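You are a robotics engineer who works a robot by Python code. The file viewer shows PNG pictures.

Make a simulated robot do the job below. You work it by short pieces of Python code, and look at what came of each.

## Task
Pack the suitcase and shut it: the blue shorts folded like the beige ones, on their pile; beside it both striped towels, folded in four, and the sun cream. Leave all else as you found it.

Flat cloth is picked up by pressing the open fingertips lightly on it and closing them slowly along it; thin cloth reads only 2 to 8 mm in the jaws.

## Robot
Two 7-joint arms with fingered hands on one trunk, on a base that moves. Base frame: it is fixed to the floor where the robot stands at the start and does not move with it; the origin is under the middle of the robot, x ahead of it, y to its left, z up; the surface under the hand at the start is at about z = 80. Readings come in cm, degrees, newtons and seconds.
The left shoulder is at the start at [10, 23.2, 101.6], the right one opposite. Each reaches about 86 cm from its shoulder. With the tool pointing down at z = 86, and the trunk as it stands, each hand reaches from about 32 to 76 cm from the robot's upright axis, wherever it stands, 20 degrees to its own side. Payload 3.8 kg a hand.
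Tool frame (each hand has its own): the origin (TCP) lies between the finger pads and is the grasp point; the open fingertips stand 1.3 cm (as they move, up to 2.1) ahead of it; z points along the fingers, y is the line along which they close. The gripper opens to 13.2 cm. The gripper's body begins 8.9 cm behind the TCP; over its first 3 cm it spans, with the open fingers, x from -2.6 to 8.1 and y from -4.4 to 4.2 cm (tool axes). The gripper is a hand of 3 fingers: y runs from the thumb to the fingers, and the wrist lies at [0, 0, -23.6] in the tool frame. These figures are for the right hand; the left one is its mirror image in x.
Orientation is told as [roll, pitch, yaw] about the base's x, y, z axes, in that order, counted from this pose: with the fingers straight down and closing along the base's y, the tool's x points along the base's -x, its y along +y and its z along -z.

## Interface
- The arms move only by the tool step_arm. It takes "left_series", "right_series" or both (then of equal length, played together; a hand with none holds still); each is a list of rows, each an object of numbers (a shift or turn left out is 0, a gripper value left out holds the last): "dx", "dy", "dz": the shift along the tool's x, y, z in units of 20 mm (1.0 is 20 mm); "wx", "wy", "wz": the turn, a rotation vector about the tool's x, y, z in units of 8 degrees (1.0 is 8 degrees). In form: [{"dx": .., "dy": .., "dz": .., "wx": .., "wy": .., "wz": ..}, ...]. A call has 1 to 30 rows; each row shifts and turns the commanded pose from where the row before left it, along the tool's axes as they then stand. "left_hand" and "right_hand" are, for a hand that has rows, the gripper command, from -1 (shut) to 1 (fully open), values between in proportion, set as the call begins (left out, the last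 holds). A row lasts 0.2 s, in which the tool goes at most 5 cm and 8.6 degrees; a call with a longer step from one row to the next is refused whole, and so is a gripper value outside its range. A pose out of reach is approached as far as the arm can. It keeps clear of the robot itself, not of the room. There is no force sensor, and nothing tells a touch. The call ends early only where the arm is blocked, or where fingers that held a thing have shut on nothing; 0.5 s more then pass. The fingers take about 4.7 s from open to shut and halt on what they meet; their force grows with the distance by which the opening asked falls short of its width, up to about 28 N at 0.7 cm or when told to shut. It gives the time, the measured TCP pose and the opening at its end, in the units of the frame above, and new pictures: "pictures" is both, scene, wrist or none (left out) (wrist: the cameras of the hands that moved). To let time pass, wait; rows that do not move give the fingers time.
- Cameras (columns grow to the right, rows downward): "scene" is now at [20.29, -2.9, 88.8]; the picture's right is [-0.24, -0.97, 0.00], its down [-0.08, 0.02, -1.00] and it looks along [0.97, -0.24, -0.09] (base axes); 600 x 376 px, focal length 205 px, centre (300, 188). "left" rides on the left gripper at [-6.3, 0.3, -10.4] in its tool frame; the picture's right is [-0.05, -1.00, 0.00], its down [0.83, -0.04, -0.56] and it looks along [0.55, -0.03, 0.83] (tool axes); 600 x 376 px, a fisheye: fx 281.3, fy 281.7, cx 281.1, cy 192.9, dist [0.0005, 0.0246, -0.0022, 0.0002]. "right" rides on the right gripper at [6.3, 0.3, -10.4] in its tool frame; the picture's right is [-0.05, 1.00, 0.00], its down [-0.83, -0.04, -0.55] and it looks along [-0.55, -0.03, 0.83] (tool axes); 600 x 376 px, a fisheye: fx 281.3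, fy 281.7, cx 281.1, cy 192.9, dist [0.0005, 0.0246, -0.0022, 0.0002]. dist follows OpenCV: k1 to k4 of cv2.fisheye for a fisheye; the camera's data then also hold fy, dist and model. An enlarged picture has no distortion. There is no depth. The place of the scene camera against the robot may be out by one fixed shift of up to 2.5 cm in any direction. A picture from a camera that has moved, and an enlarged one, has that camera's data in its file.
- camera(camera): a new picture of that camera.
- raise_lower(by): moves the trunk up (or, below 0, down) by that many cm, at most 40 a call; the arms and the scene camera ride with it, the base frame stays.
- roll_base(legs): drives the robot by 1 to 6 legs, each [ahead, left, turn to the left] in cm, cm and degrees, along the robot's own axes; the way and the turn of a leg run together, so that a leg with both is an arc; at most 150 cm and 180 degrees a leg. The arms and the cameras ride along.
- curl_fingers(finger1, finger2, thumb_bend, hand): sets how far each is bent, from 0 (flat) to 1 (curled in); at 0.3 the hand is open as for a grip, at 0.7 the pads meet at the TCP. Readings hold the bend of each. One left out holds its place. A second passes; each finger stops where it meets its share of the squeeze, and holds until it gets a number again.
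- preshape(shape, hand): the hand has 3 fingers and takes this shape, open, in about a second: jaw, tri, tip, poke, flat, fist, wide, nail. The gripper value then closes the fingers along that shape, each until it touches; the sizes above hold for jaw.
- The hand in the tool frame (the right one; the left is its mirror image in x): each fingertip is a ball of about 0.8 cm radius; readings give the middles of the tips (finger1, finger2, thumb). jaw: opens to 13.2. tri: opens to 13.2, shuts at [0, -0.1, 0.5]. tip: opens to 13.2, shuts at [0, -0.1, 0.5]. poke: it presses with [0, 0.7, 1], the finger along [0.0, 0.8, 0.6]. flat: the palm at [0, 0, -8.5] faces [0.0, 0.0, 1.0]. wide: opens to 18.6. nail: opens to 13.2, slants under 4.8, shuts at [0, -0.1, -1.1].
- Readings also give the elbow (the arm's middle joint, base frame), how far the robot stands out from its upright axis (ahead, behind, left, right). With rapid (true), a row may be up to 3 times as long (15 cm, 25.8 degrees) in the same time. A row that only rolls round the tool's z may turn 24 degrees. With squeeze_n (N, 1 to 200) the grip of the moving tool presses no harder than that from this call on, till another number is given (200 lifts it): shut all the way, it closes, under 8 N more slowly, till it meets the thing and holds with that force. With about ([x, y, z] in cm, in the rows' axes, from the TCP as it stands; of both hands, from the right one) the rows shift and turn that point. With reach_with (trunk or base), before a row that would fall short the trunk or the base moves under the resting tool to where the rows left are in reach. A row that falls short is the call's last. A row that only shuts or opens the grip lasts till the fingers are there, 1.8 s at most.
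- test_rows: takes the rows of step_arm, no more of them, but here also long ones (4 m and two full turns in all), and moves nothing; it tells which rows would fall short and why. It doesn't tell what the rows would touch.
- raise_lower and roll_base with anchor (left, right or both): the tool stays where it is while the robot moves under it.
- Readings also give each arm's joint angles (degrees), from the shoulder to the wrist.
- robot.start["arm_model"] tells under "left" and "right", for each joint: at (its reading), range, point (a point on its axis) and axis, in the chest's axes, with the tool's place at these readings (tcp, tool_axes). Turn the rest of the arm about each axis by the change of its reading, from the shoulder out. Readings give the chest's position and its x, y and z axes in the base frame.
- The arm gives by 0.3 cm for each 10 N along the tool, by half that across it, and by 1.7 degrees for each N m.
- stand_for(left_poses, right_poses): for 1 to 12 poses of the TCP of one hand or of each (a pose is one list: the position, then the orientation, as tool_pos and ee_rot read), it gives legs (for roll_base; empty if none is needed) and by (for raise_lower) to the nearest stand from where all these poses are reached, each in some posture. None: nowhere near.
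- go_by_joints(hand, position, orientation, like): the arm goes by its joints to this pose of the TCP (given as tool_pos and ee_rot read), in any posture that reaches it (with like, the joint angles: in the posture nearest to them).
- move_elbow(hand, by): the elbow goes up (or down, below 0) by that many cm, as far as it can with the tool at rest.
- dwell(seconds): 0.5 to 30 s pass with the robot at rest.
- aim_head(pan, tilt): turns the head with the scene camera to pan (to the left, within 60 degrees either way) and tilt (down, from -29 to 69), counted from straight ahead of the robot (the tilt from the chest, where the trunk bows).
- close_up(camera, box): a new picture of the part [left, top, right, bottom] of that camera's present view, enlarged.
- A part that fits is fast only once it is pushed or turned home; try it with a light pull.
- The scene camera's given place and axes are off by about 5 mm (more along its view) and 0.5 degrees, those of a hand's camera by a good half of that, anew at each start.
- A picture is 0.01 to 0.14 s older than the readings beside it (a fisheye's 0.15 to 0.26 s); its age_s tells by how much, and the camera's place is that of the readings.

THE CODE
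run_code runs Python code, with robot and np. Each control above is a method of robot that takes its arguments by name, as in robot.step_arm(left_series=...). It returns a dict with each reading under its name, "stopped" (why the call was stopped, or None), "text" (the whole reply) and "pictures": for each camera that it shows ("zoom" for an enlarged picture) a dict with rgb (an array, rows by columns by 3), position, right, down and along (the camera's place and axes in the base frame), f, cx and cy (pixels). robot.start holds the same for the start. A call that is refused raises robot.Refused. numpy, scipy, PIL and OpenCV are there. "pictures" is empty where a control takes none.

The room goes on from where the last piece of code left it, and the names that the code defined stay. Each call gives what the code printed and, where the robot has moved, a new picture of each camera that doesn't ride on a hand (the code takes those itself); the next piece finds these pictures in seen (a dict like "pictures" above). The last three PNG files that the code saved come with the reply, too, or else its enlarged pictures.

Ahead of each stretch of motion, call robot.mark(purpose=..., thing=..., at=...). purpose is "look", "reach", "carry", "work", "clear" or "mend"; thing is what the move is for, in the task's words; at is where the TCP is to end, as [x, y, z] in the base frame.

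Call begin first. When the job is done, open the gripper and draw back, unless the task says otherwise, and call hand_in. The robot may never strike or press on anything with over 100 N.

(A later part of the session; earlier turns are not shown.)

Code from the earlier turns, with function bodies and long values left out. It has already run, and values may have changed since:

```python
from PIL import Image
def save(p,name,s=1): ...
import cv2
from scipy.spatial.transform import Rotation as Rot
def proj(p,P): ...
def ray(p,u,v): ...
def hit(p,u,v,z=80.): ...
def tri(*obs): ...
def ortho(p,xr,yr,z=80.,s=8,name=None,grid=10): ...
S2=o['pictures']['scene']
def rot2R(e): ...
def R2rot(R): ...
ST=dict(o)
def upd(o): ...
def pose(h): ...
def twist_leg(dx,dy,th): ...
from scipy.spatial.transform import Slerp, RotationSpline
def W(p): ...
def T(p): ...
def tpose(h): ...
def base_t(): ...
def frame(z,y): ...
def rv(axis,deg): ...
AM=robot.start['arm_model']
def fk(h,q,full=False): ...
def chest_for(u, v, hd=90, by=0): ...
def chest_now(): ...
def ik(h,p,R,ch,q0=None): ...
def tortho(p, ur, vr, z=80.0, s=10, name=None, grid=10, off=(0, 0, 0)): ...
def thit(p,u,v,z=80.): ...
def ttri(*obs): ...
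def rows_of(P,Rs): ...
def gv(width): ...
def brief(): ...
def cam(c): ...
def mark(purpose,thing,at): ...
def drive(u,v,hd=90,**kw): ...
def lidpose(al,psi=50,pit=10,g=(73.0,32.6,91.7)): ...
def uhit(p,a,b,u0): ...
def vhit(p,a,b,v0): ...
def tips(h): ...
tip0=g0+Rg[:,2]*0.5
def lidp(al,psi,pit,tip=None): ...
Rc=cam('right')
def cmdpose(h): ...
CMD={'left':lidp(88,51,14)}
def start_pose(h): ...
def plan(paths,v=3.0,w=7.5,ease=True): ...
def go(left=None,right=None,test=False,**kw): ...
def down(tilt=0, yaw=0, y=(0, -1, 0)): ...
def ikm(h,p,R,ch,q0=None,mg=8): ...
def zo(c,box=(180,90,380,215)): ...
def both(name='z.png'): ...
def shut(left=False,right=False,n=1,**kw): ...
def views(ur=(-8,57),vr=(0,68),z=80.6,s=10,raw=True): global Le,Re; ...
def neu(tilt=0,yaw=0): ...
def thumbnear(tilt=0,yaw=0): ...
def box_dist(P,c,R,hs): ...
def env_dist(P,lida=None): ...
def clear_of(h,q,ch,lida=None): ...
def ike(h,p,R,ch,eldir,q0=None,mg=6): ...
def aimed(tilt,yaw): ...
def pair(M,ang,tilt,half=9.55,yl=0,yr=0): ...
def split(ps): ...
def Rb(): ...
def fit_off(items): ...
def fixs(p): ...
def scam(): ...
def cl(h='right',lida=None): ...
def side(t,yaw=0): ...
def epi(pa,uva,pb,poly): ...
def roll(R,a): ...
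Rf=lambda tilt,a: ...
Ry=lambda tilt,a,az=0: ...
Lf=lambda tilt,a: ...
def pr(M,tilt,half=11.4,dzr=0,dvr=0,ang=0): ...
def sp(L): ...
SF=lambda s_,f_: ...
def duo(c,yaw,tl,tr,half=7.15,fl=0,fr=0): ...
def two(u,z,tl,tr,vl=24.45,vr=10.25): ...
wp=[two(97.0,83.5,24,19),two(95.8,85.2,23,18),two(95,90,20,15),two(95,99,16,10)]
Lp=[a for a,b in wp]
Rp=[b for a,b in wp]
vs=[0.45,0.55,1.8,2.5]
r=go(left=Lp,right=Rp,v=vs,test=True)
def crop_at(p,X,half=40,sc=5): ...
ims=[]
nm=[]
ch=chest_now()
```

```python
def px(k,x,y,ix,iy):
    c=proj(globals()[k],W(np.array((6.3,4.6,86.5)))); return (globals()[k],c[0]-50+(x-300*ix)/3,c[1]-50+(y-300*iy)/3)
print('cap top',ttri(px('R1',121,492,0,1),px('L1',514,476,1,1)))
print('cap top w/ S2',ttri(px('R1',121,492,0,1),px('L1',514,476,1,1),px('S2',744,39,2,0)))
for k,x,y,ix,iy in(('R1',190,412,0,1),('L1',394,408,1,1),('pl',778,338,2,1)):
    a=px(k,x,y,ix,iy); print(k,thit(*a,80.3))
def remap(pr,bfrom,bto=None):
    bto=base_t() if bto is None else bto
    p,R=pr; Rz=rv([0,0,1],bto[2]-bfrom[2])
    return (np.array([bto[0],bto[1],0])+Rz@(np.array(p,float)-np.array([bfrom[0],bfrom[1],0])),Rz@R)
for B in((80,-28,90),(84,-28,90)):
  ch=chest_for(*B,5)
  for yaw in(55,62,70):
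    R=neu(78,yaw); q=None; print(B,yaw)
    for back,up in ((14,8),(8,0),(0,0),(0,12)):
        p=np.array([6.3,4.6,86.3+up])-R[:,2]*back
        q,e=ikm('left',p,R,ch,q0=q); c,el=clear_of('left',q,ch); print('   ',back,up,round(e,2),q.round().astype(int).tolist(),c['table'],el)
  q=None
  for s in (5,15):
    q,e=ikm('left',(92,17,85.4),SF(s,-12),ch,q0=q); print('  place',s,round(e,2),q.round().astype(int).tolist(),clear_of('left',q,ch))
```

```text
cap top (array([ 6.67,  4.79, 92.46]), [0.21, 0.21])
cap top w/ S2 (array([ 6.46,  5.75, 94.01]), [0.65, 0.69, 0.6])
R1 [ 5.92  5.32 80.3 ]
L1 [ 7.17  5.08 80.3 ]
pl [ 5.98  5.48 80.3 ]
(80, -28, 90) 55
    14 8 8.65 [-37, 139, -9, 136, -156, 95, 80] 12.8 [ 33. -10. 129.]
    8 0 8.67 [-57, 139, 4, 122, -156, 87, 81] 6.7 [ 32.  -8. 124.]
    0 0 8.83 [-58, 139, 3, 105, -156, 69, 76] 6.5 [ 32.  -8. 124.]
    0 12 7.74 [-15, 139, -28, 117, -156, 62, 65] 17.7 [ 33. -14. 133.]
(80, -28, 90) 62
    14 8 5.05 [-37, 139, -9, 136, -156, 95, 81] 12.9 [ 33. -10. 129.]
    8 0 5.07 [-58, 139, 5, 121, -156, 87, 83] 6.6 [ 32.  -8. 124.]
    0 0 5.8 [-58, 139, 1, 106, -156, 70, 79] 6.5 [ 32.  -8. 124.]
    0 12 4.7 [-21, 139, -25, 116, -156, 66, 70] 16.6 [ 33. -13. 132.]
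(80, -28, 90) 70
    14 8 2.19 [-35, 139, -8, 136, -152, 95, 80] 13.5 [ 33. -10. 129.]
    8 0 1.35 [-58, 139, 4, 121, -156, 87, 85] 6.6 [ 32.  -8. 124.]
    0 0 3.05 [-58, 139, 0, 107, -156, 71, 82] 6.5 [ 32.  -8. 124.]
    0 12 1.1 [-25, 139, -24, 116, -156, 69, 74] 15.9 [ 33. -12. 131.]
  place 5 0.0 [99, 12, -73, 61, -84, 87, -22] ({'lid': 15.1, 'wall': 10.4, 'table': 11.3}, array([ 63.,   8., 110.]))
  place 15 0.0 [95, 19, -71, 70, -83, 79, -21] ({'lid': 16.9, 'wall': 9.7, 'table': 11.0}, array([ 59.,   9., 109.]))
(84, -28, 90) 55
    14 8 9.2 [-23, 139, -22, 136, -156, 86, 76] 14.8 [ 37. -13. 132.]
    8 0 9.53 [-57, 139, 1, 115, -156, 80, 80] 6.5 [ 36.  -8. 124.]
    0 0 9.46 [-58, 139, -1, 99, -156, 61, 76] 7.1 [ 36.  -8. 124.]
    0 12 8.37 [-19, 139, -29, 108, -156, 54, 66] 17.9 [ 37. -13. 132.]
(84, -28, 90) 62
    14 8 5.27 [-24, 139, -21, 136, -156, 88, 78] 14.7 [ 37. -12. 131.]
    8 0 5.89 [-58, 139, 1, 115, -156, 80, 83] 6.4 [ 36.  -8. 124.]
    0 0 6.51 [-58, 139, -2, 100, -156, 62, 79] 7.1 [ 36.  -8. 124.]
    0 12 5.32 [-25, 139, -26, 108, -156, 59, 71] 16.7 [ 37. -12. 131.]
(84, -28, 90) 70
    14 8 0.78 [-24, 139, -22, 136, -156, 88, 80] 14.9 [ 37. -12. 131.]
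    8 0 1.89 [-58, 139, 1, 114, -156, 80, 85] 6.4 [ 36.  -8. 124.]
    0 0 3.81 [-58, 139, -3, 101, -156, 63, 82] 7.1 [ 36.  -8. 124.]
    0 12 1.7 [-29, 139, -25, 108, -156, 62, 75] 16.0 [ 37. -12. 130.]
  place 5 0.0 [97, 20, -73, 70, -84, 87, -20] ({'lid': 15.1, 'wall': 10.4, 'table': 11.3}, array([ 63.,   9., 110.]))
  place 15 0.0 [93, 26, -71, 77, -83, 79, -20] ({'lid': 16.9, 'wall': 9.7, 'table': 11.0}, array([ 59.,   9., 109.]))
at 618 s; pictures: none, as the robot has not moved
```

```python
BOT=np.array([6.4,5.1,86.3])
for B in((76,-28,90),(82,-28,90),(76,-30,100)):
  ch=chest_for(*B,5)
  for Tt in (55,62):
   for yaw in(55,70):
    R=neu(Tt,yaw); q=np.array([110,60,-90,90,-80,40,0.]); s=''
    for back,up in ((12,5),(0,0),(0,12)):
        p=BOT+[0,0,up]-R[:,2]*back
        q,e=ikm('left',p,R,ch,q0=q); c,el=clear_of('left',q,ch); s+=f' | {e:.1f} {q.round().astype(int).tolist()} {el.astype(int).tolist()}'
    print(B,Tt,yaw,s)
  q=None
  for s in (8,18):
    q,e=ikm('left',(92,16,85.4),SF(s,-30),ch,q0=q); print('  place',s,round(e,2),q.round().astype(int).tolist(),clear_of('left',q,ch))
```

```text
(76, -28, 90) 55 55  | 3.7 [69, 139, -90, 136, -148, 50, 21] [26, -33, 130] | 3.2 [18, 118, -53, 115, -156, 48, 40] [22, -21, 126] | 0.0 [74, 133, -93, 123, -147, 47, 16] [24, -31, 128]
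(76, -28, 90) 55 70  | 1.6 [145, 138, -139, 136, -151, 96, 6] [21, -31, 113] | 0.0 [64, 112, -95, 117, -156, 64, 42] [21, -21, 122] | 0.0 [76, 126, -89, 122, -140, 66, 21] [23, -28, 126]
(76, -28, 90) 62 55  | 5.6 [101, 139, -115, 136, -156, 62, 12] [24, -36, 122] | 5.4 [-16, 119, -20, 114, -156, 56, 46] [23, -19, 125] | 1.0 [116, 139, -122, 125, -156, 57, 2] [23, -35, 119]
(76, -28, 90) 62 70  | 3.2 [129, 124, -139, 136, -156, 93, 27] [21, -27, 120] | 1.5 [-10, 109, -20, 115, -156, 70, 44] [21, -21, 121] | 0.0 [61, 124, -80, 125, -149, 69, 32] [23, -26, 127]
  place 8 0.86 [105, -4, -86, 22, -55, 94, -42] ({'lid': 15.9, 'wall': 10.2, 'table': 9.2}, array([ 69.,   5., 111.]))
  place 18 0.0 [97, 4, -70, 38, -67, 88, -35] ({'lid': 17.2, 'wall': 8.8, 'table': 8.6}, array([ 63.,   7., 108.]))
(82, -28, 90) 55 55  | 1.5 [65, 139, -91, 132, -156, 47, 27] [32, -33, 130] | 2.6 [113, 124, -139, 103, -156, 38, 14] [27, -28, 121] | 0.0 [84, 132, -102, 111, -143, 39, 5] [29, -31, 126]
(82, -28, 90) 55 70  | 0.0 [76, 131, -90, 132, -142, 69, 26] [30, -30, 127] | 0.0 [63, 112, -97, 106, -155, 53, 40] [27, -21, 122] | 0.0 [75, 126, -91, 111, -138, 56, 16] [29, -27, 126]
(82, -28, 90) 62 55  | 3.4 [82, 139, -102, 134, -156, 55, 19] [31, -35, 127] | 5.6 [-5, 115, -32, 102, -156, 44, 39] [28, -20, 124] | 0.2 [119, 139, -126, 113, -156, 48, -3] [29, -35, 118]
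(82, -28, 90) 62 70  | 0.0 [71, 127, -92, 136, -155, 76, 37] [29, -28, 127] | 0.5 [-49, 134, -6, 101, -156, 51, 74] [32, -11, 125] | 0.0 [50, 125, -74, 114, -149, 57, 32] [29, -25, 128]
  place 8 0.0 [99, 10, -77, 43, -64, 94, -35] ({'lid': 15.4, 'wall': 10.7, 'table': 8.9}, array([ 67.,   8., 110.]))
  place 18 0.0 [93, 17, -71, 55, -66, 87, -31] ({'lid': 17.2, 'wall': 8.8, 'table': 8.6}, array([ 62.,   8., 108.]))
(76, -30, 100) 55 55  | 0.1 [141, 129, -139, 136, -151, 75, 1] [22, -40, 117] | 0.8 [15, 97, -28, 109, -156, 57, 12] [19, -32, 115] | 0.0 [37, 116, -45, 115, -140, 52, 11] [22, -33, 125]
(76, -30, 100) 55 70  | 0.0 [80, 107, -78, 132, -139, 89, 25] [21, -30, 122] | 0.0 [69, 96, -86, 108, -152, 69, 30] [20, -25, 117] | 0.0 [79, 106, -79, 113, -139, 74, 14] [20, -29, 122]
(76, -30, 100) 62 55  | 1.4 [0, 133, -22, 136, -156, 63, 49] [26, -28, 133] | 4.0 [21, 98, -33, 109, -156, 58, 14] [19, -31, 116] | 0.0 [65, 114, -75, 119, -155, 57, 19] [21, -33, 124]
(76, -30, 100) 62 70  | 0.0 [76, 103, -81, 135, -150, 96, 32] [20, -28, 121] | 0.3 [108, 87, -139, 107, -156, 69, 51] [22, -19, 122] | 0.0 [77, 105, -81, 116, -148, 77, 21] [20, -29, 121]
  place 8 5.07 [109, -11, -90, 22, -51, 90, -45] ({'lid': 18.3, 'wall': 8.3, 'table': 10.3}, array([ 67.,  -1., 111.]))
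  place 18 3.19 [107, -9, -89, 22, -46, 86, -47] ({'lid': 18.9, 'wall': 7.4, 'table': 9.4}, array([ 65.,  -0., 111.]))
at 618 s; pictures: none, as the robot has not moved
```

```python
rgL=np.array(AM['left']['range'])
mar=lambda q:(np.minimum(q-rgL[:,0],rgL[:,1]-q)).min()
for B in((84,-28,90),(92,-28,90),(100,-28,90)):
  ch=chest_for(*B,5)
  for Tt in (55,65,75):
   for yaw in(62,75):
    R=neu(Tt,yaw); s=''
    for ed in((-0.5,-1,0.2),(-0.3,-1,-0.5),(0,-0.4,-1)):
        q,e=ike('left',BOT,R,ch,ed,q0=[40,60,-40,80,-90,40,0]); c,el=clear_of('left',q,ch); s+=f' | {e:.1f} {q.round().astype(int).tolist()} {el.astype(int).tolist()}'
    print(B[0],Tt,yaw,s)
  for f in(-15,-25,-35):
    q,e=ike('left',(92,16,85.4),SF(18,f),ch,(-1,0,0.6)); print('  place',f,round(e,2),q.round().astype(int).tolist(),clear_of('left',q,ch))
```

```text
84 55 62  | 0.8 [7, 115, -47, 100, -158, 40, 43] [30, -21, 124] | 0.8 [8, 115, -47, 100, -158, 40, 43] [30, -21, 124] | 0.8 [6, 115, -46, 100, -158, 40, 44] [30, -21, 124]
84 55 75  | 0.0 [-17, 83, 11, 97, -155, 68, 8] [28, -28, 110] | 0.0 [-15, 78, 14, 97, -158, 70, 3] [28, -29, 107] | 0.1 [-15, 78, 15, 97, -158, 70, 2] [28, -29, 107]
84 65 62  | 3.9 [-49, 126, 0, 97, -158, 49, 61] [32, -14, 124] | 3.9 [-49, 126, 0, 97, -158, 49, 60] [32, -14, 124] | 3.9 [-50, 128, -1, 97, -158, 49, 64] [33, -13, 124]
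84 65 75  | 0.8 [15, 105, -47, 101, -158, 65, 42] [28, -21, 119] | 0.8 [15, 105, -46, 101, -158, 65, 42] [28, -21, 119] | 0.8 [15, 105, -46, 101, -158, 65, 42] [28, -21, 119]
84 75 62  | 4.9 [-60, 141, -3, 99, -158, 60, 83] [36, -7, 123] | 4.9 [-60, 141, -3, 99, -158, 60, 83] [36, -7, 123] | 4.9 [-60, 141, -3, 99, -158, 60, 83] [36, -7, 123]
84 75 75  | 3.1 [95, 92, -141, 96, -158, 73, 62] [31, -11, 119] | 3.1 [95, 92, -141, 96, -158, 73, 62] [31, -11, 119] | 3.1 [95, 92, -141, 95, -158, 73, 62] [31, -11, 119]
  place -15 0.01 [114, 28, -106, 79, -45, 54, -34] ({'lid': 17.4, 'wall': 9.1, 'table': 10.7}, array([ 61.,   9., 120.]))
  place -25 0.02 [111, 24, -106, 67, -35, 65, -42] ({'lid': 17.3, 'wall': 8.9, 'table': 9.5}, array([ 63.,   9., 118.]))
  place -35 0.03 [108, 18, -106, 52, -27, 78, -47] ({'lid': 17.2, 'wall': 8.6, 'table': 7.6}, array([ 65.,   9., 114.]))
92 55 62  | 0.0 [-22, 82, 16, 80, -149, 40, -10] [36, -29, 110] | 0.0 [-6, 60, 34, 81, -156, 53, -42] [39, -30, 99] | 0.0 [-2, 56, 38, 81, -158, 55, -49] [40, -29, 96]
92 55 75  | 0.0 [-11, 85, 6, 79, -150, 54, 0] [35, -26, 110] | 0.0 [-6, 72, 18, 79, -158, 60, -15] [37, -27, 104] | 0.0 [-6, 72, 18, 79, -158, 60, -15] [37, -27, 104]
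92 65 62  | 2.9 [-19, 75, 20, 80, -158, 40, -14] [36, -31, 107] | 2.9 [-18, 74, 22, 81, -158, 40, -17] [37, -31, 106] | 2.9 [-18, 72, 23, 81, -158, 41, -18] [37, -31, 105]
92 65 75  | 0.5 [20, 102, -53, 83, -158, 50, 38] [36, -20, 117] | 0.5 [18, 102, -51, 83, -158, 50, 37] [36, -20, 117] | 0.5 [19, 102, -52, 83, -158, 50, 37] [36, -20, 117]
92 75 62  | 1.6 [57, 24, 111, 83, -158, 42, -163] [56, -2, 92] | 1.6 [56, 24, 110, 84, -158, 42, -161] [56, -3, 91] | 1.6 [56, 24, 110, 84, -158, 42, -161] [56, -3, 91]
92 75 75  | 2.9 [88, 91, -141, 78, -158, 56, 62] [39, -11, 118] | 2.9 [88, 91, -141, 78, -158, 56, 62] [39, -11, 118] | 2.9 [88, 91, -141, 78, -158, 56, 62] [39, -11, 117]
  place -15 0.01 [113, 41, -107, 89, -48, 53, -37] ({'lid': 17.4, 'wall': 9.1, 'table': 10.7}, array([ 62.,   8., 121.]))
  place -25 0.01 [110, 37, -107, 78, -38, 64, -44] ({'lid': 17.3, 'wall': 8.9, 'table': 9.5}, array([ 64.,   9., 119.]))
  place -35 0.02 [106, 32, -106, 65, -31, 76, -49] ({'lid': 17.2, 'wall': 8.6, 'table': 7.6}, array([ 66.,   9., 116.]))
100 55 62  | 0.0 [-2, 84, -2, 54, -129, 26, -33] [44, -24, 109] | 0.0 [4, 68, 28, 54, -143, 39, -57] [45, -24, 101] | 0.0 [16, 56, 50, 55, -158, 47, -78] [48, -21, 96]
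100 55 75  | 0.0 [8, 85, -11, 53, -140, 39, -15] [44, -22, 109] | 0.0 [11, 69, 21, 54, -158, 49, -37] [46, -22, 101] | 0.0 [11, 69, 21, 53, -158, 49, -37] [46, -22, 101]
100 65 62  | 0.4 [-3, 71, 17, 58, -158, 28, -29] [45, -26, 103] | 0.4 [-1, 68, 23, 58, -158, 29, -36] [45, -26, 101] | 0.4 [0, 65, 27, 58, -158, 30, -43] [46, -26, 100]
100 65 75  | 0.0 [11, 89, -31, 59, -158, 37, 17] [44, -21, 110] | 0.1 [11, 89, -30, 58, -158, 38, 16] [44, -21, 110] | 0.1 [11, 89, -29, 58, -158, 38, 16] [44, -21, 110]
100 75 62  | 0.7 [36, 38, 88, 59, -158, 29, -132] [56, -12, 91] | 0.7 [36, 38, 87, 59, -158, 29, -131] [55, -12, 91] | 0.7 [37, 37, 89, 59, -158, 29, -134] [56, -12, 91]
100 75 75  | 1.6 [76, 85, -141, 55, -158, 38, 69] [47, -10, 113] | 1.6 [76, 85, -141, 55, -158, 38, 69] [47, -10, 113] | 1.6 [76, 85, -141, 55, -158, 38, 69] [47, -10, 113]
  place -15 0.01 [111, 52, -109, 95, -50, 55, -43] ({'lid': 17.4, 'wall': 9.1, 'table': 10.7}, array([ 64.,   6., 121.]))
  place -25 0.01 [108, 48, -108, 84, -40, 66, -49] ({'lid': 17.3, 'wall': 8.9, 'table': 9.5}, array([ 66.,   7., 119.]))
  place -35 0.01 [105, 43, -107, 72, -33, 78, -53] ({'lid': 17.2, 'wall': 8.6, 'table': 7.6}, array([ 68.,   8., 117.]))
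at 618 s; pictures: none, as the robot has not moved
```

```python
for B in((66,-28,90),(72,-28,90),(78,-28,90)):
  ch=chest_for(*B,5)
  for Tt in (62,75):
   for yaw in(-10,10,25):
    R=neu(Tt,yaw); s=''
    for ed in((-0.5,-1,0.4),(-0.3,-1,-0.4)):
        q,e=ike('left',BOT,R,ch,ed,q0=[40,60,-40,80,-60,40,0]); c,el=clear_of('left',q,ch); s+=f' | {e:.1f} {q.round().astype(int).tolist()} {el.astype(int).tolist()}'
    print(B[0],Tt,yaw,s)
  for f in(-15,-28):
    q,e=ike('left',(92,16,85.4),SF(20,f),ch,(-1,0,0.6)); print('  place',f,round(e,2),q.round().astype(int).tolist(),clear_of('left',q,ch))
```

```text
66 62 -10  | 0.0 [91, 124, -141, 102, -121, -39, -64] [12, -29, 123] | 0.0 [91, 124, -141, 102, -121, -39, -64] [12, -29, 123]
66 62 10  | 0.0 [94, 129, -141, 118, -74, -31, -103] [12, -31, 123] | 0.0 [94, 129, -141, 118, -74, -31, -103] [12, -31, 123]
66 62 25  | 6.3 [120, 141, -140, 121, -158, 24, -17] [13, -36, 117] | 6.3 [120, 141, -140, 121, -158, 24, -17] [13, -36, 117]
66 75 -10  | 0.0 [-46, 72, 19, 96, -151, -33, -48] [12, -39, 111] | 0.0 [-45, 69, 21, 96, -158, -31, -43] [12, -40, 110]
66 75 10  | 0.0 [77, 114, -141, 114, -74, -65, -97] [11, -24, 122] | 0.0 [77, 114, -141, 114, -74, -65, -97] [11, -24, 122]
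66 75 25  | 0.0 [73, 111, -134, 124, -52, -72, -111] [11, -22, 121] | 0.0 [62, 111, -123, 124, -51, -72, -111] [11, -22, 121]
  place -15 0.06 [114, -8, -108, 29, -31, 67, -41] ({'lid': 17.7, 'wall': 8.7, 'table': 10.6}, array([ 61.,   3., 114.]))
  place -28 2.42 [108, -12, -96, 15, -37, 81, -43] ({'lid': 19.2, 'wall': 7.1, 'table': 9.4}, array([ 62.,   2., 110.]))
72 62 -10  | 0.0 [-34, 62, 35, 87, -42, 39, -166] [19, -39, 105] | 0.0 [-25, 53, 43, 88, -62, 49, -155] [21, -39, 99]
72 62 10  | 0.0 [92, 125, -141, 105, -90, -32, -82] [18, -29, 123] | 0.0 [92, 125, -141, 105, -90, -32, -82] [18, -29, 123]
72 62 25  | 0.1 [88, 125, -136, 115, -50, -37, -112] [18, -29, 123] | 0.0 [95, 127, -141, 115, -49, -34, -116] [18, -30, 122]
72 75 -10  | 0.0 [-40, 74, 16, 81, -158, -42, -38] [17, -37, 110] | 0.0 [-40, 74, 16, 81, -158, -42, -38] [17, -37, 110]
72 75 10  | 0.0 [75, 112, -141, 102, -79, -64, -85] [17, -23, 121] | 0.0 [75, 112, -141, 102, -79, -64, -85] [17, -23, 121]
72 75 25  | 0.0 [80, 113, -141, 113, -57, -65, -101] [17, -23, 121] | 0.0 [80, 113, -141, 113, -57, -65, -101] [17, -23, 121]
  place -15 0.02 [116, 8, -106, 55, -36, 57, -36] ({'lid': 17.7, 'wall': 8.7, 'table': 10.6}, array([ 60.,   7., 117.]))
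  place -28 0.07 [110, -2, -107, 28, -25, 78, -46] ({'lid': 17.6, 'wall': 8.4, 'table': 8.9}, array([ 64.,   5., 112.]))
78 62 -10  | 0.0 [-21, 61, 39, 69, -51, 55, -166] [25, -35, 101] | 0.0 [-19, 59, 41, 69, -55, 56, -165] [25, -35, 101]
78 62 10  | 0.0 [-43, 70, 31, 90, -26, 14, -166] [24, -39, 110] | 0.0 [-26, 52, 43, 91, -81, 34, -130] [28, -40, 99]
78 62 25  | 0.0 [93, 123, -141, 102, -64, -31, -95] [23, -28, 122] | 0.0 [93, 123, -141, 102, -64, -31, -95] [23, -28, 122]
78 75 -10  | 0.4 [5, 41, 70, 66, -85, 81, -166] [31, -28, 90] | 0.4 [6, 40, 71, 66, -86, 82, -166] [31, -27, 90]
78 75 10  | 0.0 [-42, 74, 17, 86, -128, -26, -60] [23, -37, 110] | 0.0 [-37, 64, 24, 87, -158, -20, -38] [25, -40, 106]
78 75 25  | 0.0 [-44, 73, 18, 99, -67, -24, -117] [24, -38, 110] | 0.0 [-34, 55, 29, 100, -35, -7, -166] [27, -42, 102]
  place -15 0.02 [115, 19, -106, 70, -41, 53, -35] ({'lid': 17.7, 'wall': 8.7, 'table': 10.6}, array([ 60.,   8., 119.]))
  place -28 0.03 [111, 13, -106, 51, -28, 70, -44] ({'lid': 17.6, 'wall': 8.4, 'table': 8.8}, array([ 63.,   8., 115.]))
at 618 s; pictures: none, as the robot has not moved
```

```python
for B in((58,-36,130),(62,-34,130),(52,-38,120)):
  ch=chest_for(*B,5)
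  for Tt in (60,68):
   for yaw in(-15,0,15):
    R=neu(Tt,yaw); s=''
    for ed in((-0.7,-0.7,0.6),(-0.7,-0.7,-0.3)):
        q,e=ike('left',BOT,R,ch,ed,q0=[80,40,-80,70,-40,40,0]); c,el=clear_of('left',q,ch); s+=f' | {e:.1f} {q.round().astype(int).tolist()} {el.astype(int).tolist()}'
    print(B,Tt,yaw,s)
for B in((103,-28.4,90),(113,-28.4,90)):
  ch=chest_for(*B,5)
  for f in(-22,-30):
   for s in (8,18):
    q,e=ike('left',(92,16,85.4),SF(s,f),ch,(-1,0,0.6)); print(B,'place',f,s,round(e,2),q.round().astype(int).tolist(),clear_of('left',q,ch))
```

```text
(58, -36, 130) 60 -15  | 0.0 [95, 60, -107, 81, -156, -16, -22] [6, -39, 115] | 0.0 [94, 60, -106, 81, -158, -16, -21] [5, -39, 114]
(58, -36, 130) 60 0  | 0.0 [96, 62, -108, 93, -31, -10, -140] [5, -40, 115] | 0.0 [91, 63, -100, 93, -8, -8, -166] [5, -41, 114]
(58, -36, 130) 60 15  | 0.1 [66, 57, -64, 100, -158, 36, -29] [6, -44, 104] | 0.0 [58, 52, -50, 100, -154, 40, -44] [8, -44, 99]
(58, -36, 130) 68 -15  | 0.0 [91, 60, -106, 80, -133, -22, -47] [5, -40, 113] | 0.0 [82, 61, -91, 80, -158, -18, -29] [5, -42, 110]
(58, -36, 130) 68 0  | 0.0 [92, 61, -107, 93, -58, -18, -116] [5, -40, 113] | 0.0 [74, 62, -80, 93, -21, -8, -166] [5, -44, 108]
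(58, -36, 130) 68 15  | 0.0 [92, 59, -106, 100, -20, -36, -147] [6, -39, 113] | 0.0 [79, 60, -88, 101, -12, -33, -166] [5, -42, 109]
(62, -34, 130) 60 -15  | 0.0 [94, 62, -109, 75, -158, -24, -21] [9, -38, 115] | 0.0 [94, 62, -109, 75, -158, -24, -21] [9, -38, 115]
(62, -34, 130) 60 0  | 0.0 [95, 65, -108, 89, -76, -7, -96] [9, -40, 116] | 0.0 [56, 58, -46, 88, -105, 26, -97] [11, -45, 101]
(62, -34, 130) 60 15  | 0.0 [71, 63, -72, 98, -158, 27, -24] [9, -43, 107] | 0.0 [56, 56, -47, 97, -147, 35, -51] [11, -44, 100]
(62, -34, 130) 68 -15  | 0.0 [89, 62, -106, 74, -143, -29, -38] [9, -39, 113] | 0.0 [83, 63, -95, 74, -158, -26, -28] [9, -40, 111]
(62, -34, 130) 68 0  | 0.0 [90, 65, -107, 88, -81, -17, -93] [9, -40, 114] | 0.0 [53, 57, -46, 88, -98, 15, -106] [11, -46, 100]
(62, -34, 130) 68 15  | 0.0 [91, 63, -107, 98, -27, -30, -141] [9, -39, 114] | 0.0 [76, 64, -84, 98, -14, -26, -166] [9, -43, 109]
(52, -38, 120) 60 -15  | 0.0 [92, 72, -105, 99, -86, -6, -93] [-2, -39, 116] | 0.0 [47, 61, -38, 98, -102, 29, -104] [0, -44, 100]
(52, -38, 120) 60 0  | 0.0 [63, 70, -66, 108, -158, 26, -28] [-2, -43, 107] | 0.0 [45, 59, -39, 108, -143, 35, -59] [0, -45, 99]
(52, -38, 120) 60 15  | 1.2 [38, 44, -25, 111, -158, 56, -56] [5, -43, 92] | 1.2 [37, 42, -23, 111, -158, 57, -58] [6, -43, 91]
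(52, -38, 120) 68 -15  | 0.0 [86, 72, -103, 98, -91, -16, -91] [-3, -39, 114] | 0.0 [63, 71, -71, 98, -158, -2, -35] [-3, -43, 107]
(52, -38, 120) 68 0  | 0.0 [86, 71, -103, 108, -33, -29, -143] [-3, -39, 113] | 0.0 [69, 71, -80, 108, -19, -24, -166] [-3, -42, 109]
(52, -38, 120) 68 15  | 0.0 [87, 66, -103, 113, -14, -51, -153] [-2, -36, 113] | 0.0 [73, 66, -85, 114, -11, -48, -166] [-2, -39, 108]
(103, -28.4, 90) place -22 8 0.01 [110, 48, -108, 85, -49, 71, -45] ({'lid': 15.5, 'wall': 10.9, 'table': 10.5}, array([ 69.,   7., 120.]))
(103, -28.4, 90) place -22 18 0.01 [109, 53, -109, 87, -43, 64, -51] ({'lid': 17.3, 'wall': 9.0, 'table': 10.1}, array([ 66.,   5., 120.]))
(103, -28.4, 90) place -30 8 0.01 [108, 43, -107, 75, -43, 80, -50] ({'lid': 15.4, 'wall': 10.7, 'table': 8.9}, array([ 71.,   7., 118.]))
(103, -28.4, 90) place -30 18 0.01 [106, 49, -108, 78, -37, 73, -54] ({'lid': 17.2, 'wall': 8.8, 'table': 8.6}, array([ 68.,   6., 118.]))
(113, -28.4, 90) place -22 8 0.01 [109, 60, -110, 88, -51, 73, -54] ({'lid': 15.5, 'wall': 10.9, 'table': 10.5}, array([ 73.,   3., 121.]))
(113, -28.4, 90) place -22 18 0.01 [107, 64, -111, 87, -43, 69, -61] ({'lid': 17.3, 'wall': 9.0, 'table': 10.1}, array([ 71.,   2., 120.]))
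(113, -28.4, 90) place -30 8 0.01 [106, 55, -109, 78, -46, 82, -58] ({'lid': 15.4, 'wall': 10.7, 'table': 8.9}, array([ 75.,   5., 119.]))
(113, -28.4, 90) place -30 18 0.01 [104, 59, -110, 78, -39, 78, -63] ({'lid': 17.2, 'wall': 8.8, 'table': 8.6}, array([ 72.,   4., 119.]))
at 618 s; pictures: none, as the robot has not moved
```

```python
flip=lambda R:R@rv([0,0,1],180)
for B in((62,-30,115),(58,-32,125),(48,-33,110)):
  ch=chest_for(*B,5)
  ed=rv([0,0,1],B[2]-90)@np.array([-1,-0.1,0.5])
  for nm,Tt,yaws,q0 in (('top',45,(-10,5,20),[95,60,-100,85,-70,20,-100]),('under',55,(-45,-25,-5),[95,60,-100,85,10,30,0])):
   for yaw in yaws:
    R=neu(Tt,yaw); R=R if nm=='top' else flip(R); s=''
    for back,up in((10,0),(0,0),(0,14)):
        q,e=ike('left',BOT+[0,0,up]-R[:,2]*back,R,ch,ed,q0=q0); c,el=clear_of('left',q,ch); s+=f' | {e:.1f} {q.round().astype(int).tolist()}'
    print(B,nm,Tt,yaw,s,el)
for B in((103,-28.4,90),(113,-28.4,90)):
  ch=chest_for(*B,5)
  for f in(35,):
   for s in (8,15):
    q,e=ike('left',(92,17,85.4),SF(s,f),ch,(-1,0,0.6)); print(B,'place',f,s,round(e,2),q.round().astype(int).tolist(),clear_of('left',q,ch))
```

```text
(62, -30, 115) top 45 -10  | 0.0 [132, 108, -141, 109, -46, 23, -135] | 0.0 [96, 91, -111, 101, -42, 12, -136] | 0.0 [140, 97, -139, 103, -47, 27, -123] [  9. -39. 127.]
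(62, -30, 115) top 45 5  | 0.0 [134, 110, -141, 122, -108, 21, -64] | 0.0 [98, 92, -112, 110, -134, 14, -33] | 0.0 [143, 98, -141, 112, -88, 24, -71] [  9. -40. 127.]
(62, -30, 115) top 45 20  | 0.0 [134, 105, -141, 131, -142, 35, -15] | 0.0 [98, 89, -111, 116, -151, 31, -4] | 0.0 [142, 95, -137, 118, -117, 34, -30] [  9. -38. 128.]
(62, -30, 115) under 55 -45  | 0.0 [88, 87, -105, 61, -1, 71, -20] | 0.0 [84, 79, -102, 67, -1, 58, -20] | 0.0 [108, 88, -114, 73, -5, 63, -6] [  7. -33. 123.]
(62, -30, 115) under 55 -25  | 0.0 [108, 101, -128, 92, 6, 40, -16] | 0.0 [86, 89, -106, 88, 8, 30, -17] | 0.0 [125, 97, -131, 94, -7, 36, 6] [  8. -38. 125.]
(62, -30, 115) under 55 -5  | 0.0 [49, 112, -65, 116, 9, 8, -8] | 0.0 [89, 93, -109, 105, 75, 6, -73] | 0.0 [138, 102, -141, 110, -48, 13, 58] [  9. -41. 125.]
(58, -32, 125) top 45 -10  | 0.0 [113, 89, -116, 108, -57, 18, -118] | 0.0 [97, 73, -105, 97, -70, 14, -106] | 0.0 [120, 80, -113, 100, -56, 26, -109] [  6. -40. 126.]
(58, -32, 125) top 45 5  | 0.0 [115, 89, -117, 120, -121, 22, -41] | 0.0 [98, 73, -105, 105, -130, 21, -34] | 0.0 [123, 80, -113, 108, -95, 27, -59] [  6. -40. 127.]
(58, -32, 125) top 45 20  | 0.0 [114, 83, -113, 128, -141, 41, -7] | 0.0 [99, 70, -104, 110, -145, 37, -7] | 0.0 [123, 77, -112, 113, -117, 38, -24] [  6. -38. 127.]
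(58, -32, 125) under 55 -45  | 0.0 [94, 71, -103, 60, -6, 67, -13] | 0.0 [90, 63, -101, 62, -6, 55, -13] | 0.0 [107, 71, -106, 69, -8, 60, 0] [  5. -35. 121.]
(58, -32, 125) under 55 -25  | 0.0 [99, 86, -110, 92, -3, 33, -5] | 0.0 [91, 72, -103, 85, -3, 26, -4] | 0.0 [113, 80, -111, 91, -13, 32, 16] [  5. -40. 124.]
(58, -32, 125) under 55 -5  | 0.0 [106, 92, -116, 115, -66, 1, 69] | 0.0 [92, 76, -104, 101, 13, -4, -9] | 0.0 [118, 84, -114, 107, -73, 11, 88] [  5. -42. 125.]
(48, -33, 110) top 45 -10  | 0.0 [86, 111, -91, 136, -117, 23, -55] | 0.0 [98, 90, -112, 124, -151, 20, -20] | 0.0 [147, 97, -141, 127, -102, 25, -57] [ -5. -38. 128.]
(48, -33, 110) top 45 5  | 2.6 [135, 101, -141, 138, -143, 33, -15] | 0.0 [94, 87, -106, 130, -158, 40, -2] | 0.0 [143, 94, -135, 133, -125, 38, -20] [ -5. -36. 129.]
(48, -33, 110) top 45 20  | 4.8 [137, 82, -141, 138, -144, 48, 16] | 0.0 [97, 80, -107, 132, -157, 58, 13] | 0.0 [135, 88, -124, 136, -129, 55, 1] [ -5. -32. 129.]
(48, -33, 110) under 55 -45  | 0.0 [109, 100, -127, 100, -1, 42, -17] | 0.0 [89, 88, -107, 100, 0, 30, -17] | 0.0 [128, 96, -130, 105, -9, 37, 4] [ -6. -36. 126.]
(48, -33, 110) under 55 -25  | 0.0 [63, 111, -78, 123, -4, 13, -3] | 0.0 [90, 92, -109, 116, 61, 5, -68] | 0.0 [140, 101, -141, 121, -43, 14, 47] [ -6. -40. 126.]
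(48, -33, 110) under 55 -5  | 1.0 [123, 112, -141, 138, -1, -18, 0] | 0.0 [89, 91, -108, 127, -10, -28, 15] | 0.0 [142, 101, -141, 133, 36, -23, -19] [ -6. -39. 126.]
(103, -28.4, 90) place 35 8 0.01 [108, 58, -110, 133, -143, 61, 26] ({'lid': 15.3, 'wall': 1.9, 'table': 9.5}, array([ 63.,   4., 121.]))
(103, -28.4, 90) place 35 15 0.01 [107, 63, -111, 133, -149, 52, 25] ({'lid': 16.6, 'wall': 2.0, 'table': 9.3}, array([ 61.,   2., 120.]))
(113, -28.4, 90) place 35 8 0.01 [109, 77, -118, 136, -148, 49, 16] ({'lid': 15.3, 'wall': 1.9, 'table': 9.5}, array([ 65.,  -3., 122.]))
(113, -28.4, 90) place 35 15 0.0 [109, 82, -121, 134, -152, 38, 15] ({'lid': 16.6, 'wall': 1.9, 'table': 9.3}, array([ 64.,  -5., 122.]))
at 618 s; pictures: none, as the robot has not moved
```

```python
Sn=scam()
print('counter leg foot',thit(Sn,563,351,0))
ims=[tortho(globals()[k],(-40,220),(-150,30),z=0,s=2.2,grid=20) for k in ('S2','R1','Rc','L3')]
Image.fromarray(np.vstack([np.hstack(ims[:2]),np.hstack(ims[2:])])).save('o.png')
save(S2,'s.png',1.6); save(Rc,'r.png',1.6)
```

```text
counter leg foot [207.94 -23.05   0.  ]
at 618 s; pictures: o.png, s.png, r.png
```

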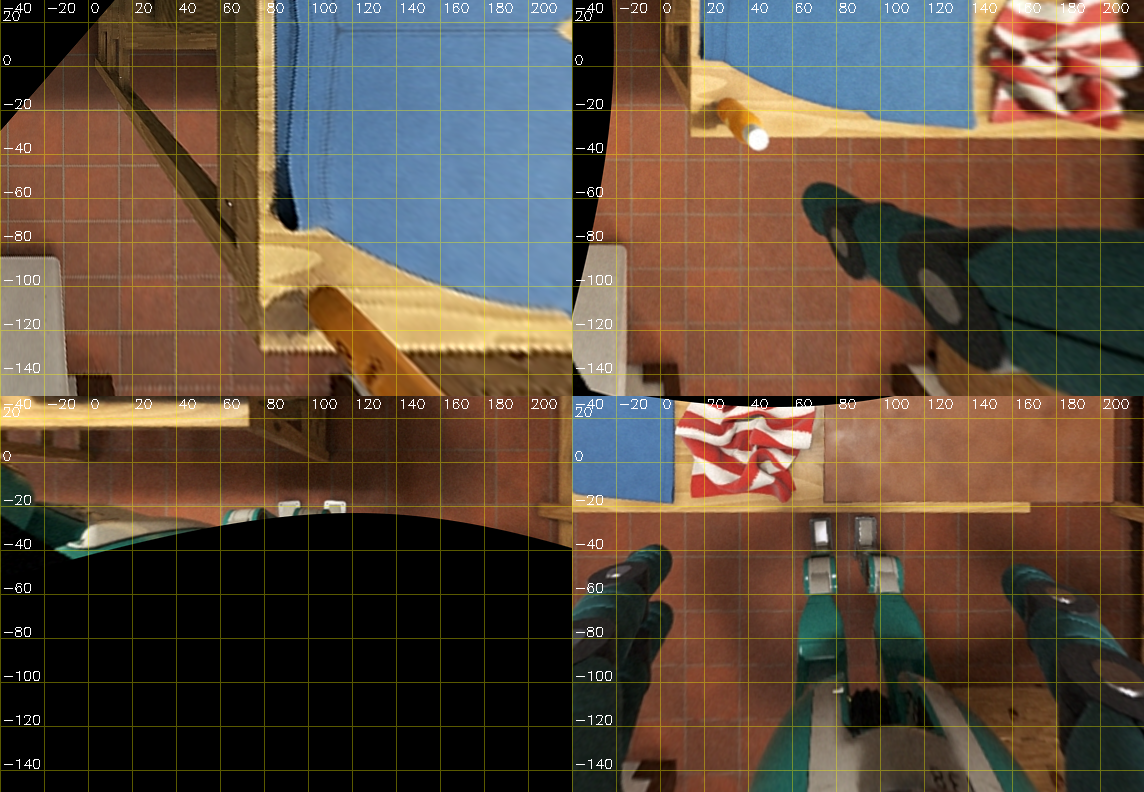

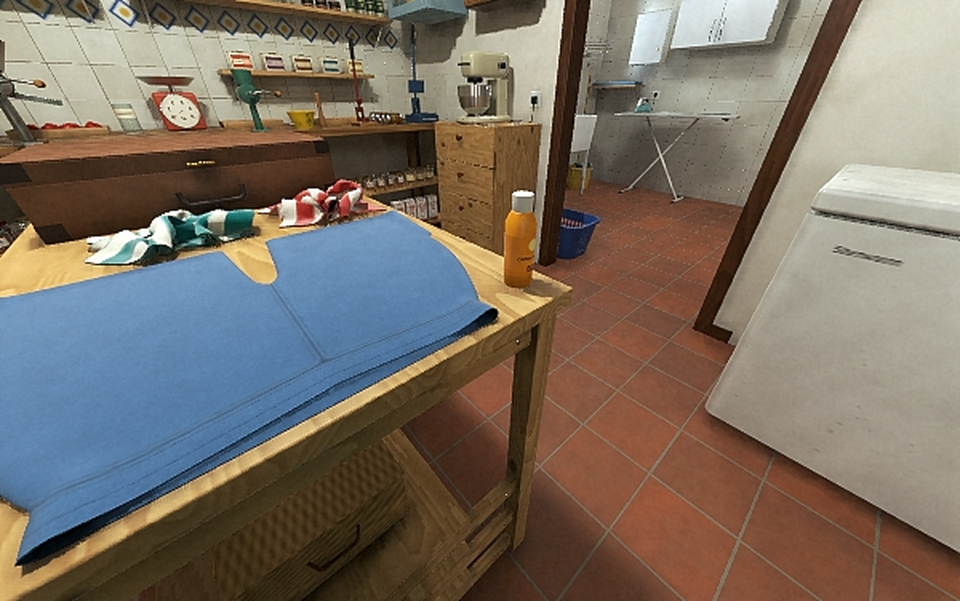

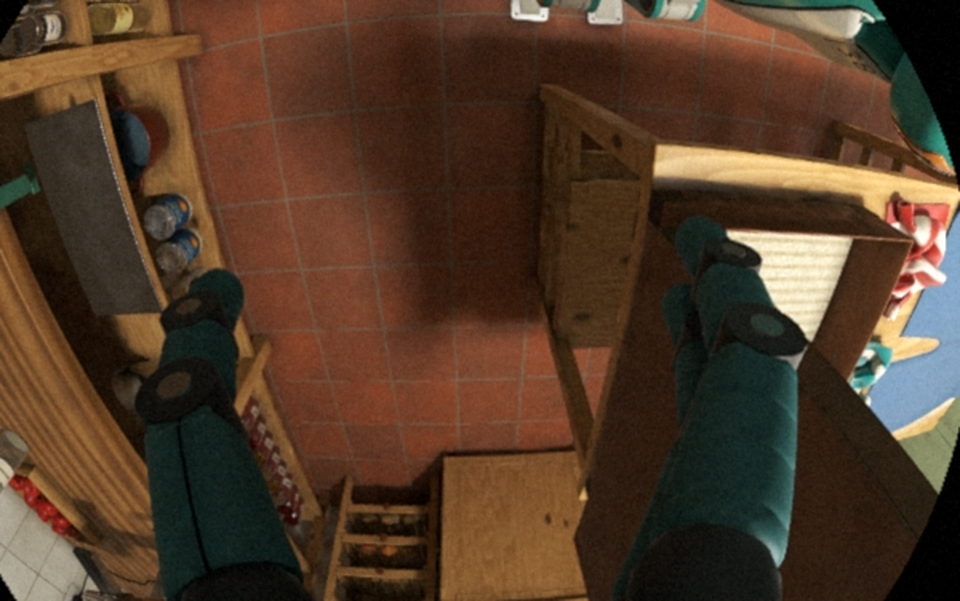

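```python
for B in((60,-40,120),(62,-44,120),(56,-48,110),(66,-40,125)):
  ch=chest_for(*B,5)
  ed=rv([0,0,1],B[2]-90)@np.array([-1,-0.1,0.5])
  for yaw in (-8,2,12):
    R=neu(50,yaw); s=''
    for back,up in((14,5),(0,0),(0,14)):
        q,e=ike('left',BOT+[0,0,up]-R[:,2]*back,R,ch,ed,q0=[95,60,-100,85,-70,20,-100]); c,el=clear_of('left',q,ch); s+=f' | {e:.1f} {q.round().astype(int).tolist()}'
    print(B,yaw,s,el)
print(tip0)
for by in (0,5):
 for B in((103,-26,90),(108,-26,90),(113,-26,90),(100,-26,75),(106,-26,75)):
  ch=chest_for(*B,by)
  for psi in (50,62):
    q=np.array([110,50,-100,80,-50,60,-40.]); s=''; 
    for al in (0,20,45,70,88,104):
        p,R=lidp(al,psi,14); q,e=ikm('left',p,R,ch,q0=q,mg=4); c,el=clear_of('left',q,ch,al)
        s+=f' | {al}: e{e:.1f} m{mar(q):.0f} q4 {q[3]:.0f} l{c["lid"]}'
    print(by,B,psi,s)
```

```text
(60, -40, 120) -8  | 0.0 [127, 93, -127, 105, -45, 20, -124] | 0.0 [94, 70, -103, 85, -52, 11, -121] | 0.0 [115, 76, -110, 90, -52, 22, -112] [  7. -41. 124.]
(60, -40, 120) 2  | 0.0 [132, 94, -129, 115, -96, 17, -65] | 0.0 [95, 70, -103, 91, -125, 12, -42] | 0.0 [116, 77, -110, 96, -87, 21, -70] [  7. -41. 125.]
(60, -40, 120) 12  | 0.0 [131, 91, -126, 122, -127, 28, -25] | 0.0 [96, 69, -103, 96, -146, 24, -13] | 0.0 [117, 76, -110, 100, -113, 27, -37] [  7. -41. 125.]
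(62, -44, 120) -8  | 0.0 [118, 87, -117, 95, -40, 23, -128] | 0.0 [94, 62, -102, 71, -35, 16, -137] | 0.0 [111, 69, -107, 76, -42, 26, -122] [ 10. -41. 123.]
(62, -44, 120) 2  | 0.0 [122, 88, -119, 105, -85, 18, -76] | 0.0 [95, 63, -102, 78, -92, 11, -74] | 0.0 [113, 70, -107, 83, -73, 22, -85] [ 10. -42. 124.]
(62, -44, 120) 12  | 0.0 [123, 86, -118, 113, -120, 27, -32] | 0.0 [96, 62, -102, 83, -132, 19, -26] | 0.0 [115, 69, -107, 88, -102, 26, -49] [ 10. -41. 124.]
(56, -48, 110) -8  | 0.0 [133, 96, -133, 108, -69, 17, -95] | 0.0 [93, 72, -103, 85, -86, 9, -82] | 0.0 [115, 79, -111, 90, -68, 20, -92] [  3. -41. 124.]
(56, -48, 110) 2  | 0.0 [135, 95, -132, 117, -116, 22, -40] | 0.0 [94, 72, -103, 91, -137, 17, -24] | 0.0 [116, 79, -111, 96, -101, 23, -52] [  3. -41. 125.]
(56, -48, 110) 12  | 0.0 [131, 91, -126, 123, -133, 36, -13] | 0.0 [95, 70, -103, 94, -147, 29, -6] | 0.0 [117, 77, -111, 99, -119, 32, -27] [  4. -40. 125.]
(66, -40, 125) -8  | 0.0 [115, 84, -113, 87, -29, 29, -142] | 0.0 [93, 59, -101, 64, -23, 23, -152] | 0.0 [110, 66, -106, 69, -32, 32, -135] [ 14. -40. 122.]
(66, -40, 125) 2  | 0.0 [119, 86, -116, 99, -60, 19, -103] | 0.0 [94, 61, -102, 73, -57, 13, -112] | 0.0 [112, 68, -107, 78, -56, 24, -105] [ 14. -41. 123.]
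(66, -40, 125) 12  | 0.0 [122, 86, -117, 108, -106, 22, -49] | 0.0 [95, 61, -102, 79, -116, 15, -46] | 0.0 [114, 68, -107, 84, -88, 23, -66] [ 14. -41. 124.]
[73.69021782 32.74884165 91.45319782]
0 (103, -26, 90) 50  | 0: e0.0 m39 q4 77 l4.8 | 20: e0.0 m45 q4 99 l4.8 | 45: e0.0 m40 q4 104 l4.8 | 70: e0.0 m22 q4 83 l4.8 | 88: e0.0 m17 q4 48 l4.8 | 104: e4.6 m16 q4 22 l2.5
0 (103, -26, 90) 62  | 0: e0.0 m45 q4 61 l6.1 | 20: e0.0 m58 q4 86 l6.1 | 45: e0.0 m51 q4 91 l6.1 | 70: e0.0 m18 q4 67 l6.1 | 88: e1.2 m18 q4 22 l5.6 | 104: e8.1 m18 q4 22 l2.3
0 (108, -26, 90) 50  | 0: e0.0 m43 q4 68 l4.8 | 20: e0.0 m51 q4 93 l4.8 | 45: e0.0 m42 q4 102 l4.8 | 70: e0.0 m23 q4 88 l4.8 | 88: e0.0 m12 q4 62 l4.8 | 104: e1.8 m19 q4 22 l3.8
0 (108, -26, 90) 62  | 0: e0.0 m46 q4 48 l6.1 | 20: e0.0 m63 q4 78 l6.1 | 45: e0.0 m50 q4 88 l6.1 | 70: e0.0 m18 q4 72 l6.1 | 88: e0.0 m12 q4 35 l6.1 | 104: e5.4 m16 q4 22 l3.4
0 (113, -26, 90) 50  | 0: e0.0 m49 q4 56 l4.8 | 20: e0.0 m56 q4 85 l4.8 | 45: e0.0 m46 q4 98 l4.8 | 70: e0.0 m24 q4 91 l4.8 | 88: e0.0 m12 q4 71 l4.8 | 104: e0.0 m11 q4 34 l4.8
0 (113, -26, 90) 62  | 0: e0.0 m23 q4 25 l6.1 | 20: e0.0 m59 q4 69 l6.1 | 45: e0.0 m48 q4 84 l6.1 | 70: e0.0 m18 q4 75 l6.1 | 88: e0.0 m7 q4 50 l6.1 | 104: e2.8 m14 q4 22 l4.7
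0 (100, -26, 75) 50  | 0: e0.0 m36 q4 92 l4.8 | 20: e0.0 m30 q4 114 l4.8 | 45: e3.7 m4 q4 123 l2.0 | 70: e6.5 m4 q4 110 l0.7 | 88: e11.0 m4 q4 95 l-1.8 | 104: e16.6 m4 q4 83 l-3.7
0 (100, -26, 75) 62  | 0: e0.0 m28 q4 81 l6.1 | 20: e0.0 m41 q4 103 l6.1 | 45: e0.0 m38 q4 106 l6.1 | 70: e0.0 m11 q4 82 l6.1 | 88: e0.0 m8 q4 39 l6.1 | 104: e6.2 m11 q4 22 l3.0
0 (106, -26, 75) 50  | 0: e0.0 m21 q4 84 l4.8 | 20: e0.0 m34 q4 107 l4.8 | 45: e0.0 m14 q4 110 l4.8 | 70: e2.1 m4 q4 95 l4.8 | 88: e14.6 m4 q4 105 l8.1 | 104: e25.6 m4 q4 111 l15.8
0 (106, -26, 75) 62  | 0: e0.0 m29 q4 70 l6.1 | 20: e0.0 m39 q4 95 l6.1 | 45: e0.0 m41 q4 103 l6.1 | 70: e0.0 m11 q4 87 l6.1 | 88: e0.0 m4 q4 59 l6.1 | 104: e2.8 m8 q4 22 l4.7
5 (103, -26, 90) 50  | 0: e0.0 m36 q4 88 l4.8 | 20: e0.0 m40 q4 104 l4.8 | 45: e0.0 m41 q4 103 l4.8 | 70: e0.0 m15 q4 80 l4.8 | 88: e0.0 m12 q4 42 l4.8 | 104: e5.1 m19 q4 22 l1.9
5 (103, -26, 90) 62  | 0: e0.0 m47 q4 74 l6.1 | 20: e0.0 m53 q4 91 l6.1 | 45: e0.0 m43 q4 90 l6.1 | 70: e0.0 m11 q4 63 l6.1 | 88: e2.0 m15 q4 22 l5.1 | 104: e8.6 m15 q4 22 l1.6
5 (108, -26, 90) 50  | 0: e0.0 m38 q4 81 l4.8 | 20: e0.0 m46 q4 98 l4.8 | 45: e0.0 m43 q4 101 l4.8 | 70: e0.0 m15 q4 84 l4.8 | 88: e0.0 m9 q4 57 l4.8 | 104: e2.4 m17 q4 22 l3.4
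5 (108, -26, 90) 62  | 0: e0.0 m49 q4 65 l6.1 | 20: e0.0 m55 q4 84 l6.1 | 45: e0.0 m42 q4 88 l6.1 | 70: e0.0 m11 q4 68 l6.1 | 88: e0.0 m7 q4 22 l6.1 | 104: e6.0 m12 q4 22 l2.8
5 (113, -26, 90) 50  | 0: e0.0 m42 q4 71 l4.8 | 20: e0.0 m48 q4 90 l4.8 | 45: e0.0 m46 q4 98 l4.8 | 70: e0.0 m16 q4 87 l4.8 | 88: e0.0 m9 q4 67 l4.8 | 104: e0.0 m10 q4 26 l4.3
5 (113, -26, 90) 62  | 0: e0.0 m44 q4 51 l6.1 | 20: e0.0 m55 q4 75 l6.1 | 45: e0.0 m39 q4 84 l6.1 | 70: e0.0 m10 q4 71 l6.1 | 88: e0.0 m4 q4 44 l6.1 | 104: e3.5 m10 q4 22 l4.2
5 (100, -26, 75) 50  | 0: e0.0 m13 q4 102 l4.8 | 20: e0.0 m26 q4 118 l4.8 | 45: e0.0 m8 q4 111 l4.8 | 70: e5.7 m4 q4 96 l5.0 | 88: e18.4 m4 q4 104 l10.7 | 104: e29.4 m4 q4 110 l19.0
5 (100, -26, 75) 62  | 0: e0.0 m25 q4 91 l6.1 | 20: e0.0 m33 q4 107 l6.1 | 45: e0.0 m40 q4 104 l6.1 | 70: e0.0 m4 q4 78 l6.1 | 88: e0.0 m4 q4 30 l6.1 | 104: e6.7 m7 q4 22 l2.4
5 (106, -26, 75) 50  | 0: e0.0 m12 q4 94 l4.8 | 20: e0.0 m25 q4 111 l4.8 | 45: e0.0 m25 q4 110 l4.8 | 70: e1.7 m4 q4 91 l4.6 | 88: e14.1 m4 q4 101 l7.0 | 104: e24.8 m4 q4 109 l14.5
5 (106, -26, 75) 62  | 0: e0.0 m30 q4 81 l6.1 | 20: e0.0 m30 q4 99 l6.1 | 45: e0.0 m42 q4 102 l6.1 | 70: e0.0 m4 q4 83 l6.1 | 88: e0.0 m4 q4 53 l6.1 | 104: e3.3 m4 q4 22 l4.2
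at 618 s; pictures: none, as the robot has not moved
```

```python
BA=(64,-42,122); BB=(116,-26,90)
RP=neu(48,0)
def rel(right,ahead,z,R,b=None):
    return remap(((right,ahead,z),R),(0,0,90),b)
hover=(BOT-RP[:,2]*12+[2,0,6],neu(42,4)); print(hover[0])
hl=remap(hover,BA); print('left hover now',hl[0].round(1))
p0,R0_=tpose('left')
midL=((p0+hl[0])/2+[0,0,2],Slerp([0,1],Rot.from_matrix([R0_,hl[1]]))(0.5).as_matrix())
Rp=[rel(27,33,105,neu(3,15)),rel(50,9,101,neu(0,-15))]
print([p.round(1) for p,_ in Rp])
ch=chest_now()
for h,P in(('left',[midL,hl]),('right',Rp)):
    q=np.array(ST[h+'_joint angles'],float)
    for p,R in P:
        q,e=ike(h,p,R,ch,rv([0,0,1],-30)@np.array([-1 if h=='left' else 1,-0.5,0.4]),q0=q); print(h,round(e,2),q.round().astype(int).tolist(),clear_of(h,q,ch))
r=go(left=[midL,hl],right=Rp,v=4,test=True)
r=go(left=[midL,hl,remap((BOT-RP[:,2]*7,RP),BA),remap((BOT,RP),BA),remap((BOT+[0,0,12],RP),BA),remap(((92,15,103),SF(5,-30)),BB),remap(((91.6,15,85),SF(5,-38)),BB)],v=4,test=True)
```

```text
[  8.4         -3.81773791 100.32956728]
left hover now [ 74.   39.9 100.3]
[array([106.1, -12.2, 105. ]), array([113.9, -44.5, 101. ])]
left 0.01 [132, 65, -108, 98, -77, 50, -31] ({'lid': 29.4, 'wall': 16.7, 'table': 26.7}, array([ 47.,  20., 129.]))
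left 0.01 [120, 87, -106, 105, -86, 33, -73] ({'lid': 39.9, 'wall': 14.5, 'table': 23.7}, array([ 35.,  18., 125.]))
right 0.0 [164, 99, -125, 136, 116, -83, -46] ({'lid': 15.1, 'wall': 25.9, 'table': 33.2}, array([118., -41., 130.]))
right 11.58 [117, 141, -89, 131, 109, -109, -60] ({'lid': 30.3, 'wall': 38.8, 'table': 41.8}, array([109., -59., 121.]))
16 rows; right hand would fall short: row 13, 14, 15, 16 (row 13: joint 2, 4 at its end (1 is at the shoulder); short by 3.0 cm and 3.0 degrees; another posture of the arm reaches the last pose; with reach_with the robot looks for a place from which the rows are in reach)
left fingertips at the last pose, as now bent (base frame): [[113.7, -9.8, 100.7], [112.1, -10.5, 99.1], [115.5, -15.5, 100.0]]
right fingertips at the last pose, as now bent (base frame): [[144.0, -98.9, 100.4], [145.9, -97.3, 100.4], [148.7, -102.6, 100.5]]
37 rows; every row is in reach
left fingertips at the last pose, as now bent (base frame): [[102.0, -29.4, 83.7], [100.8, -30.9, 85.1], [106.5, -33.3, 84.9]]
at 618 s; pictures: scene
```

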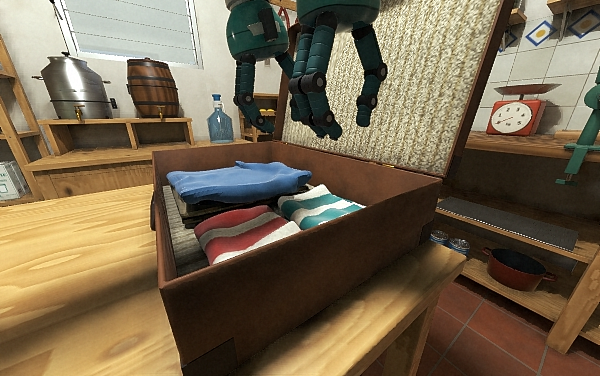

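```python
Rp=[rel(20,37,106,neu(3,14)),rel(34,24,115,neu(5,0))]
print([p.round(1) for p,_ in Rp])
r=go(left=[midL,hl],right=Rp,v=4,test=True)
if 'every row is in reach' in r['text']:
    mark('reach','sun cream',BOT)
    go(left=[midL,hl],right=Rp,v=4,lg=gv(9.5)); print(cl('left'),cl('right'))
    if ST['stopped'] is None:
        o=drive(*BA); CMD.clear(); brief()
        Le=cam('left'); save(Le,'l.png',1.6); S=scam(); save(S,'s.png',1.6)
```

```text
[array([102.1,  -5.2, 106. ]), array([107.7, -23.5, 115. ])]
11 rows; every row is in reach
left fingertips at the last pose, as now bent (base frame): [[113.7, -9.8, 100.7], [112.1, -10.5, 99.1], [115.5, -15.5, 100.0]]
right fingertips at the last pose, as now bent (base frame): [[139.2, -78.2, 114.3], [140.6, -76.2, 114.5], [144.8, -80.6, 114.5]]
left [ 74.1   39.83 100.32] z [ 0.57  0.36 -0.74] y [-0.53  0.85  0.  ] w 9.23 q [114, 88, -98, 105, -88, 36, -72] elb [ 35.  18. 124.]
right [107.78 -23.63 114.96] z [ 0.04  0.08 -1.  ] y [-0.86  0.5   0.  ] w 4.12 q [126, 120, -58, 134, 134, -111, -38] elb [115. -50. 124.]
t 621.0 base [ 66.2 -27.1  59.8] chest z 113.6 stopped: None
({'lid': 39.9, 'wall': 14.5, 'table': 23.7}, array([ 35.,  18., 124.])) ({'lid': 26.1, 'wall': 38.9, 'table': 42.0}, array([115., -50., 124.]))
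drive: [ 63.8 -41.8 121.6] None head pan, tilt: [-4.1, 19.9]
left [  8.93  -3.37 100.3 ] z [-0.05  0.67 -0.74] y [-1.   -0.07  0.  ] w 9.23 q [114, 88, -98, 105, -88, 36, -72] elb [  9. -48. 124.]
right [ 80.67  -3.68 114.95] z [-0.05  0.07 -1.  ] y [-0.85 -0.52  0.  ] w 4.12 q [126, 120, -58, 134, 134, -111, -38] elb [108. -10. 124.]
t 624.4 base [ 63.8 -41.8 121.6] chest z 113.58 stopped: None
at 624 s; pictures: scene, l.png, s.png
```

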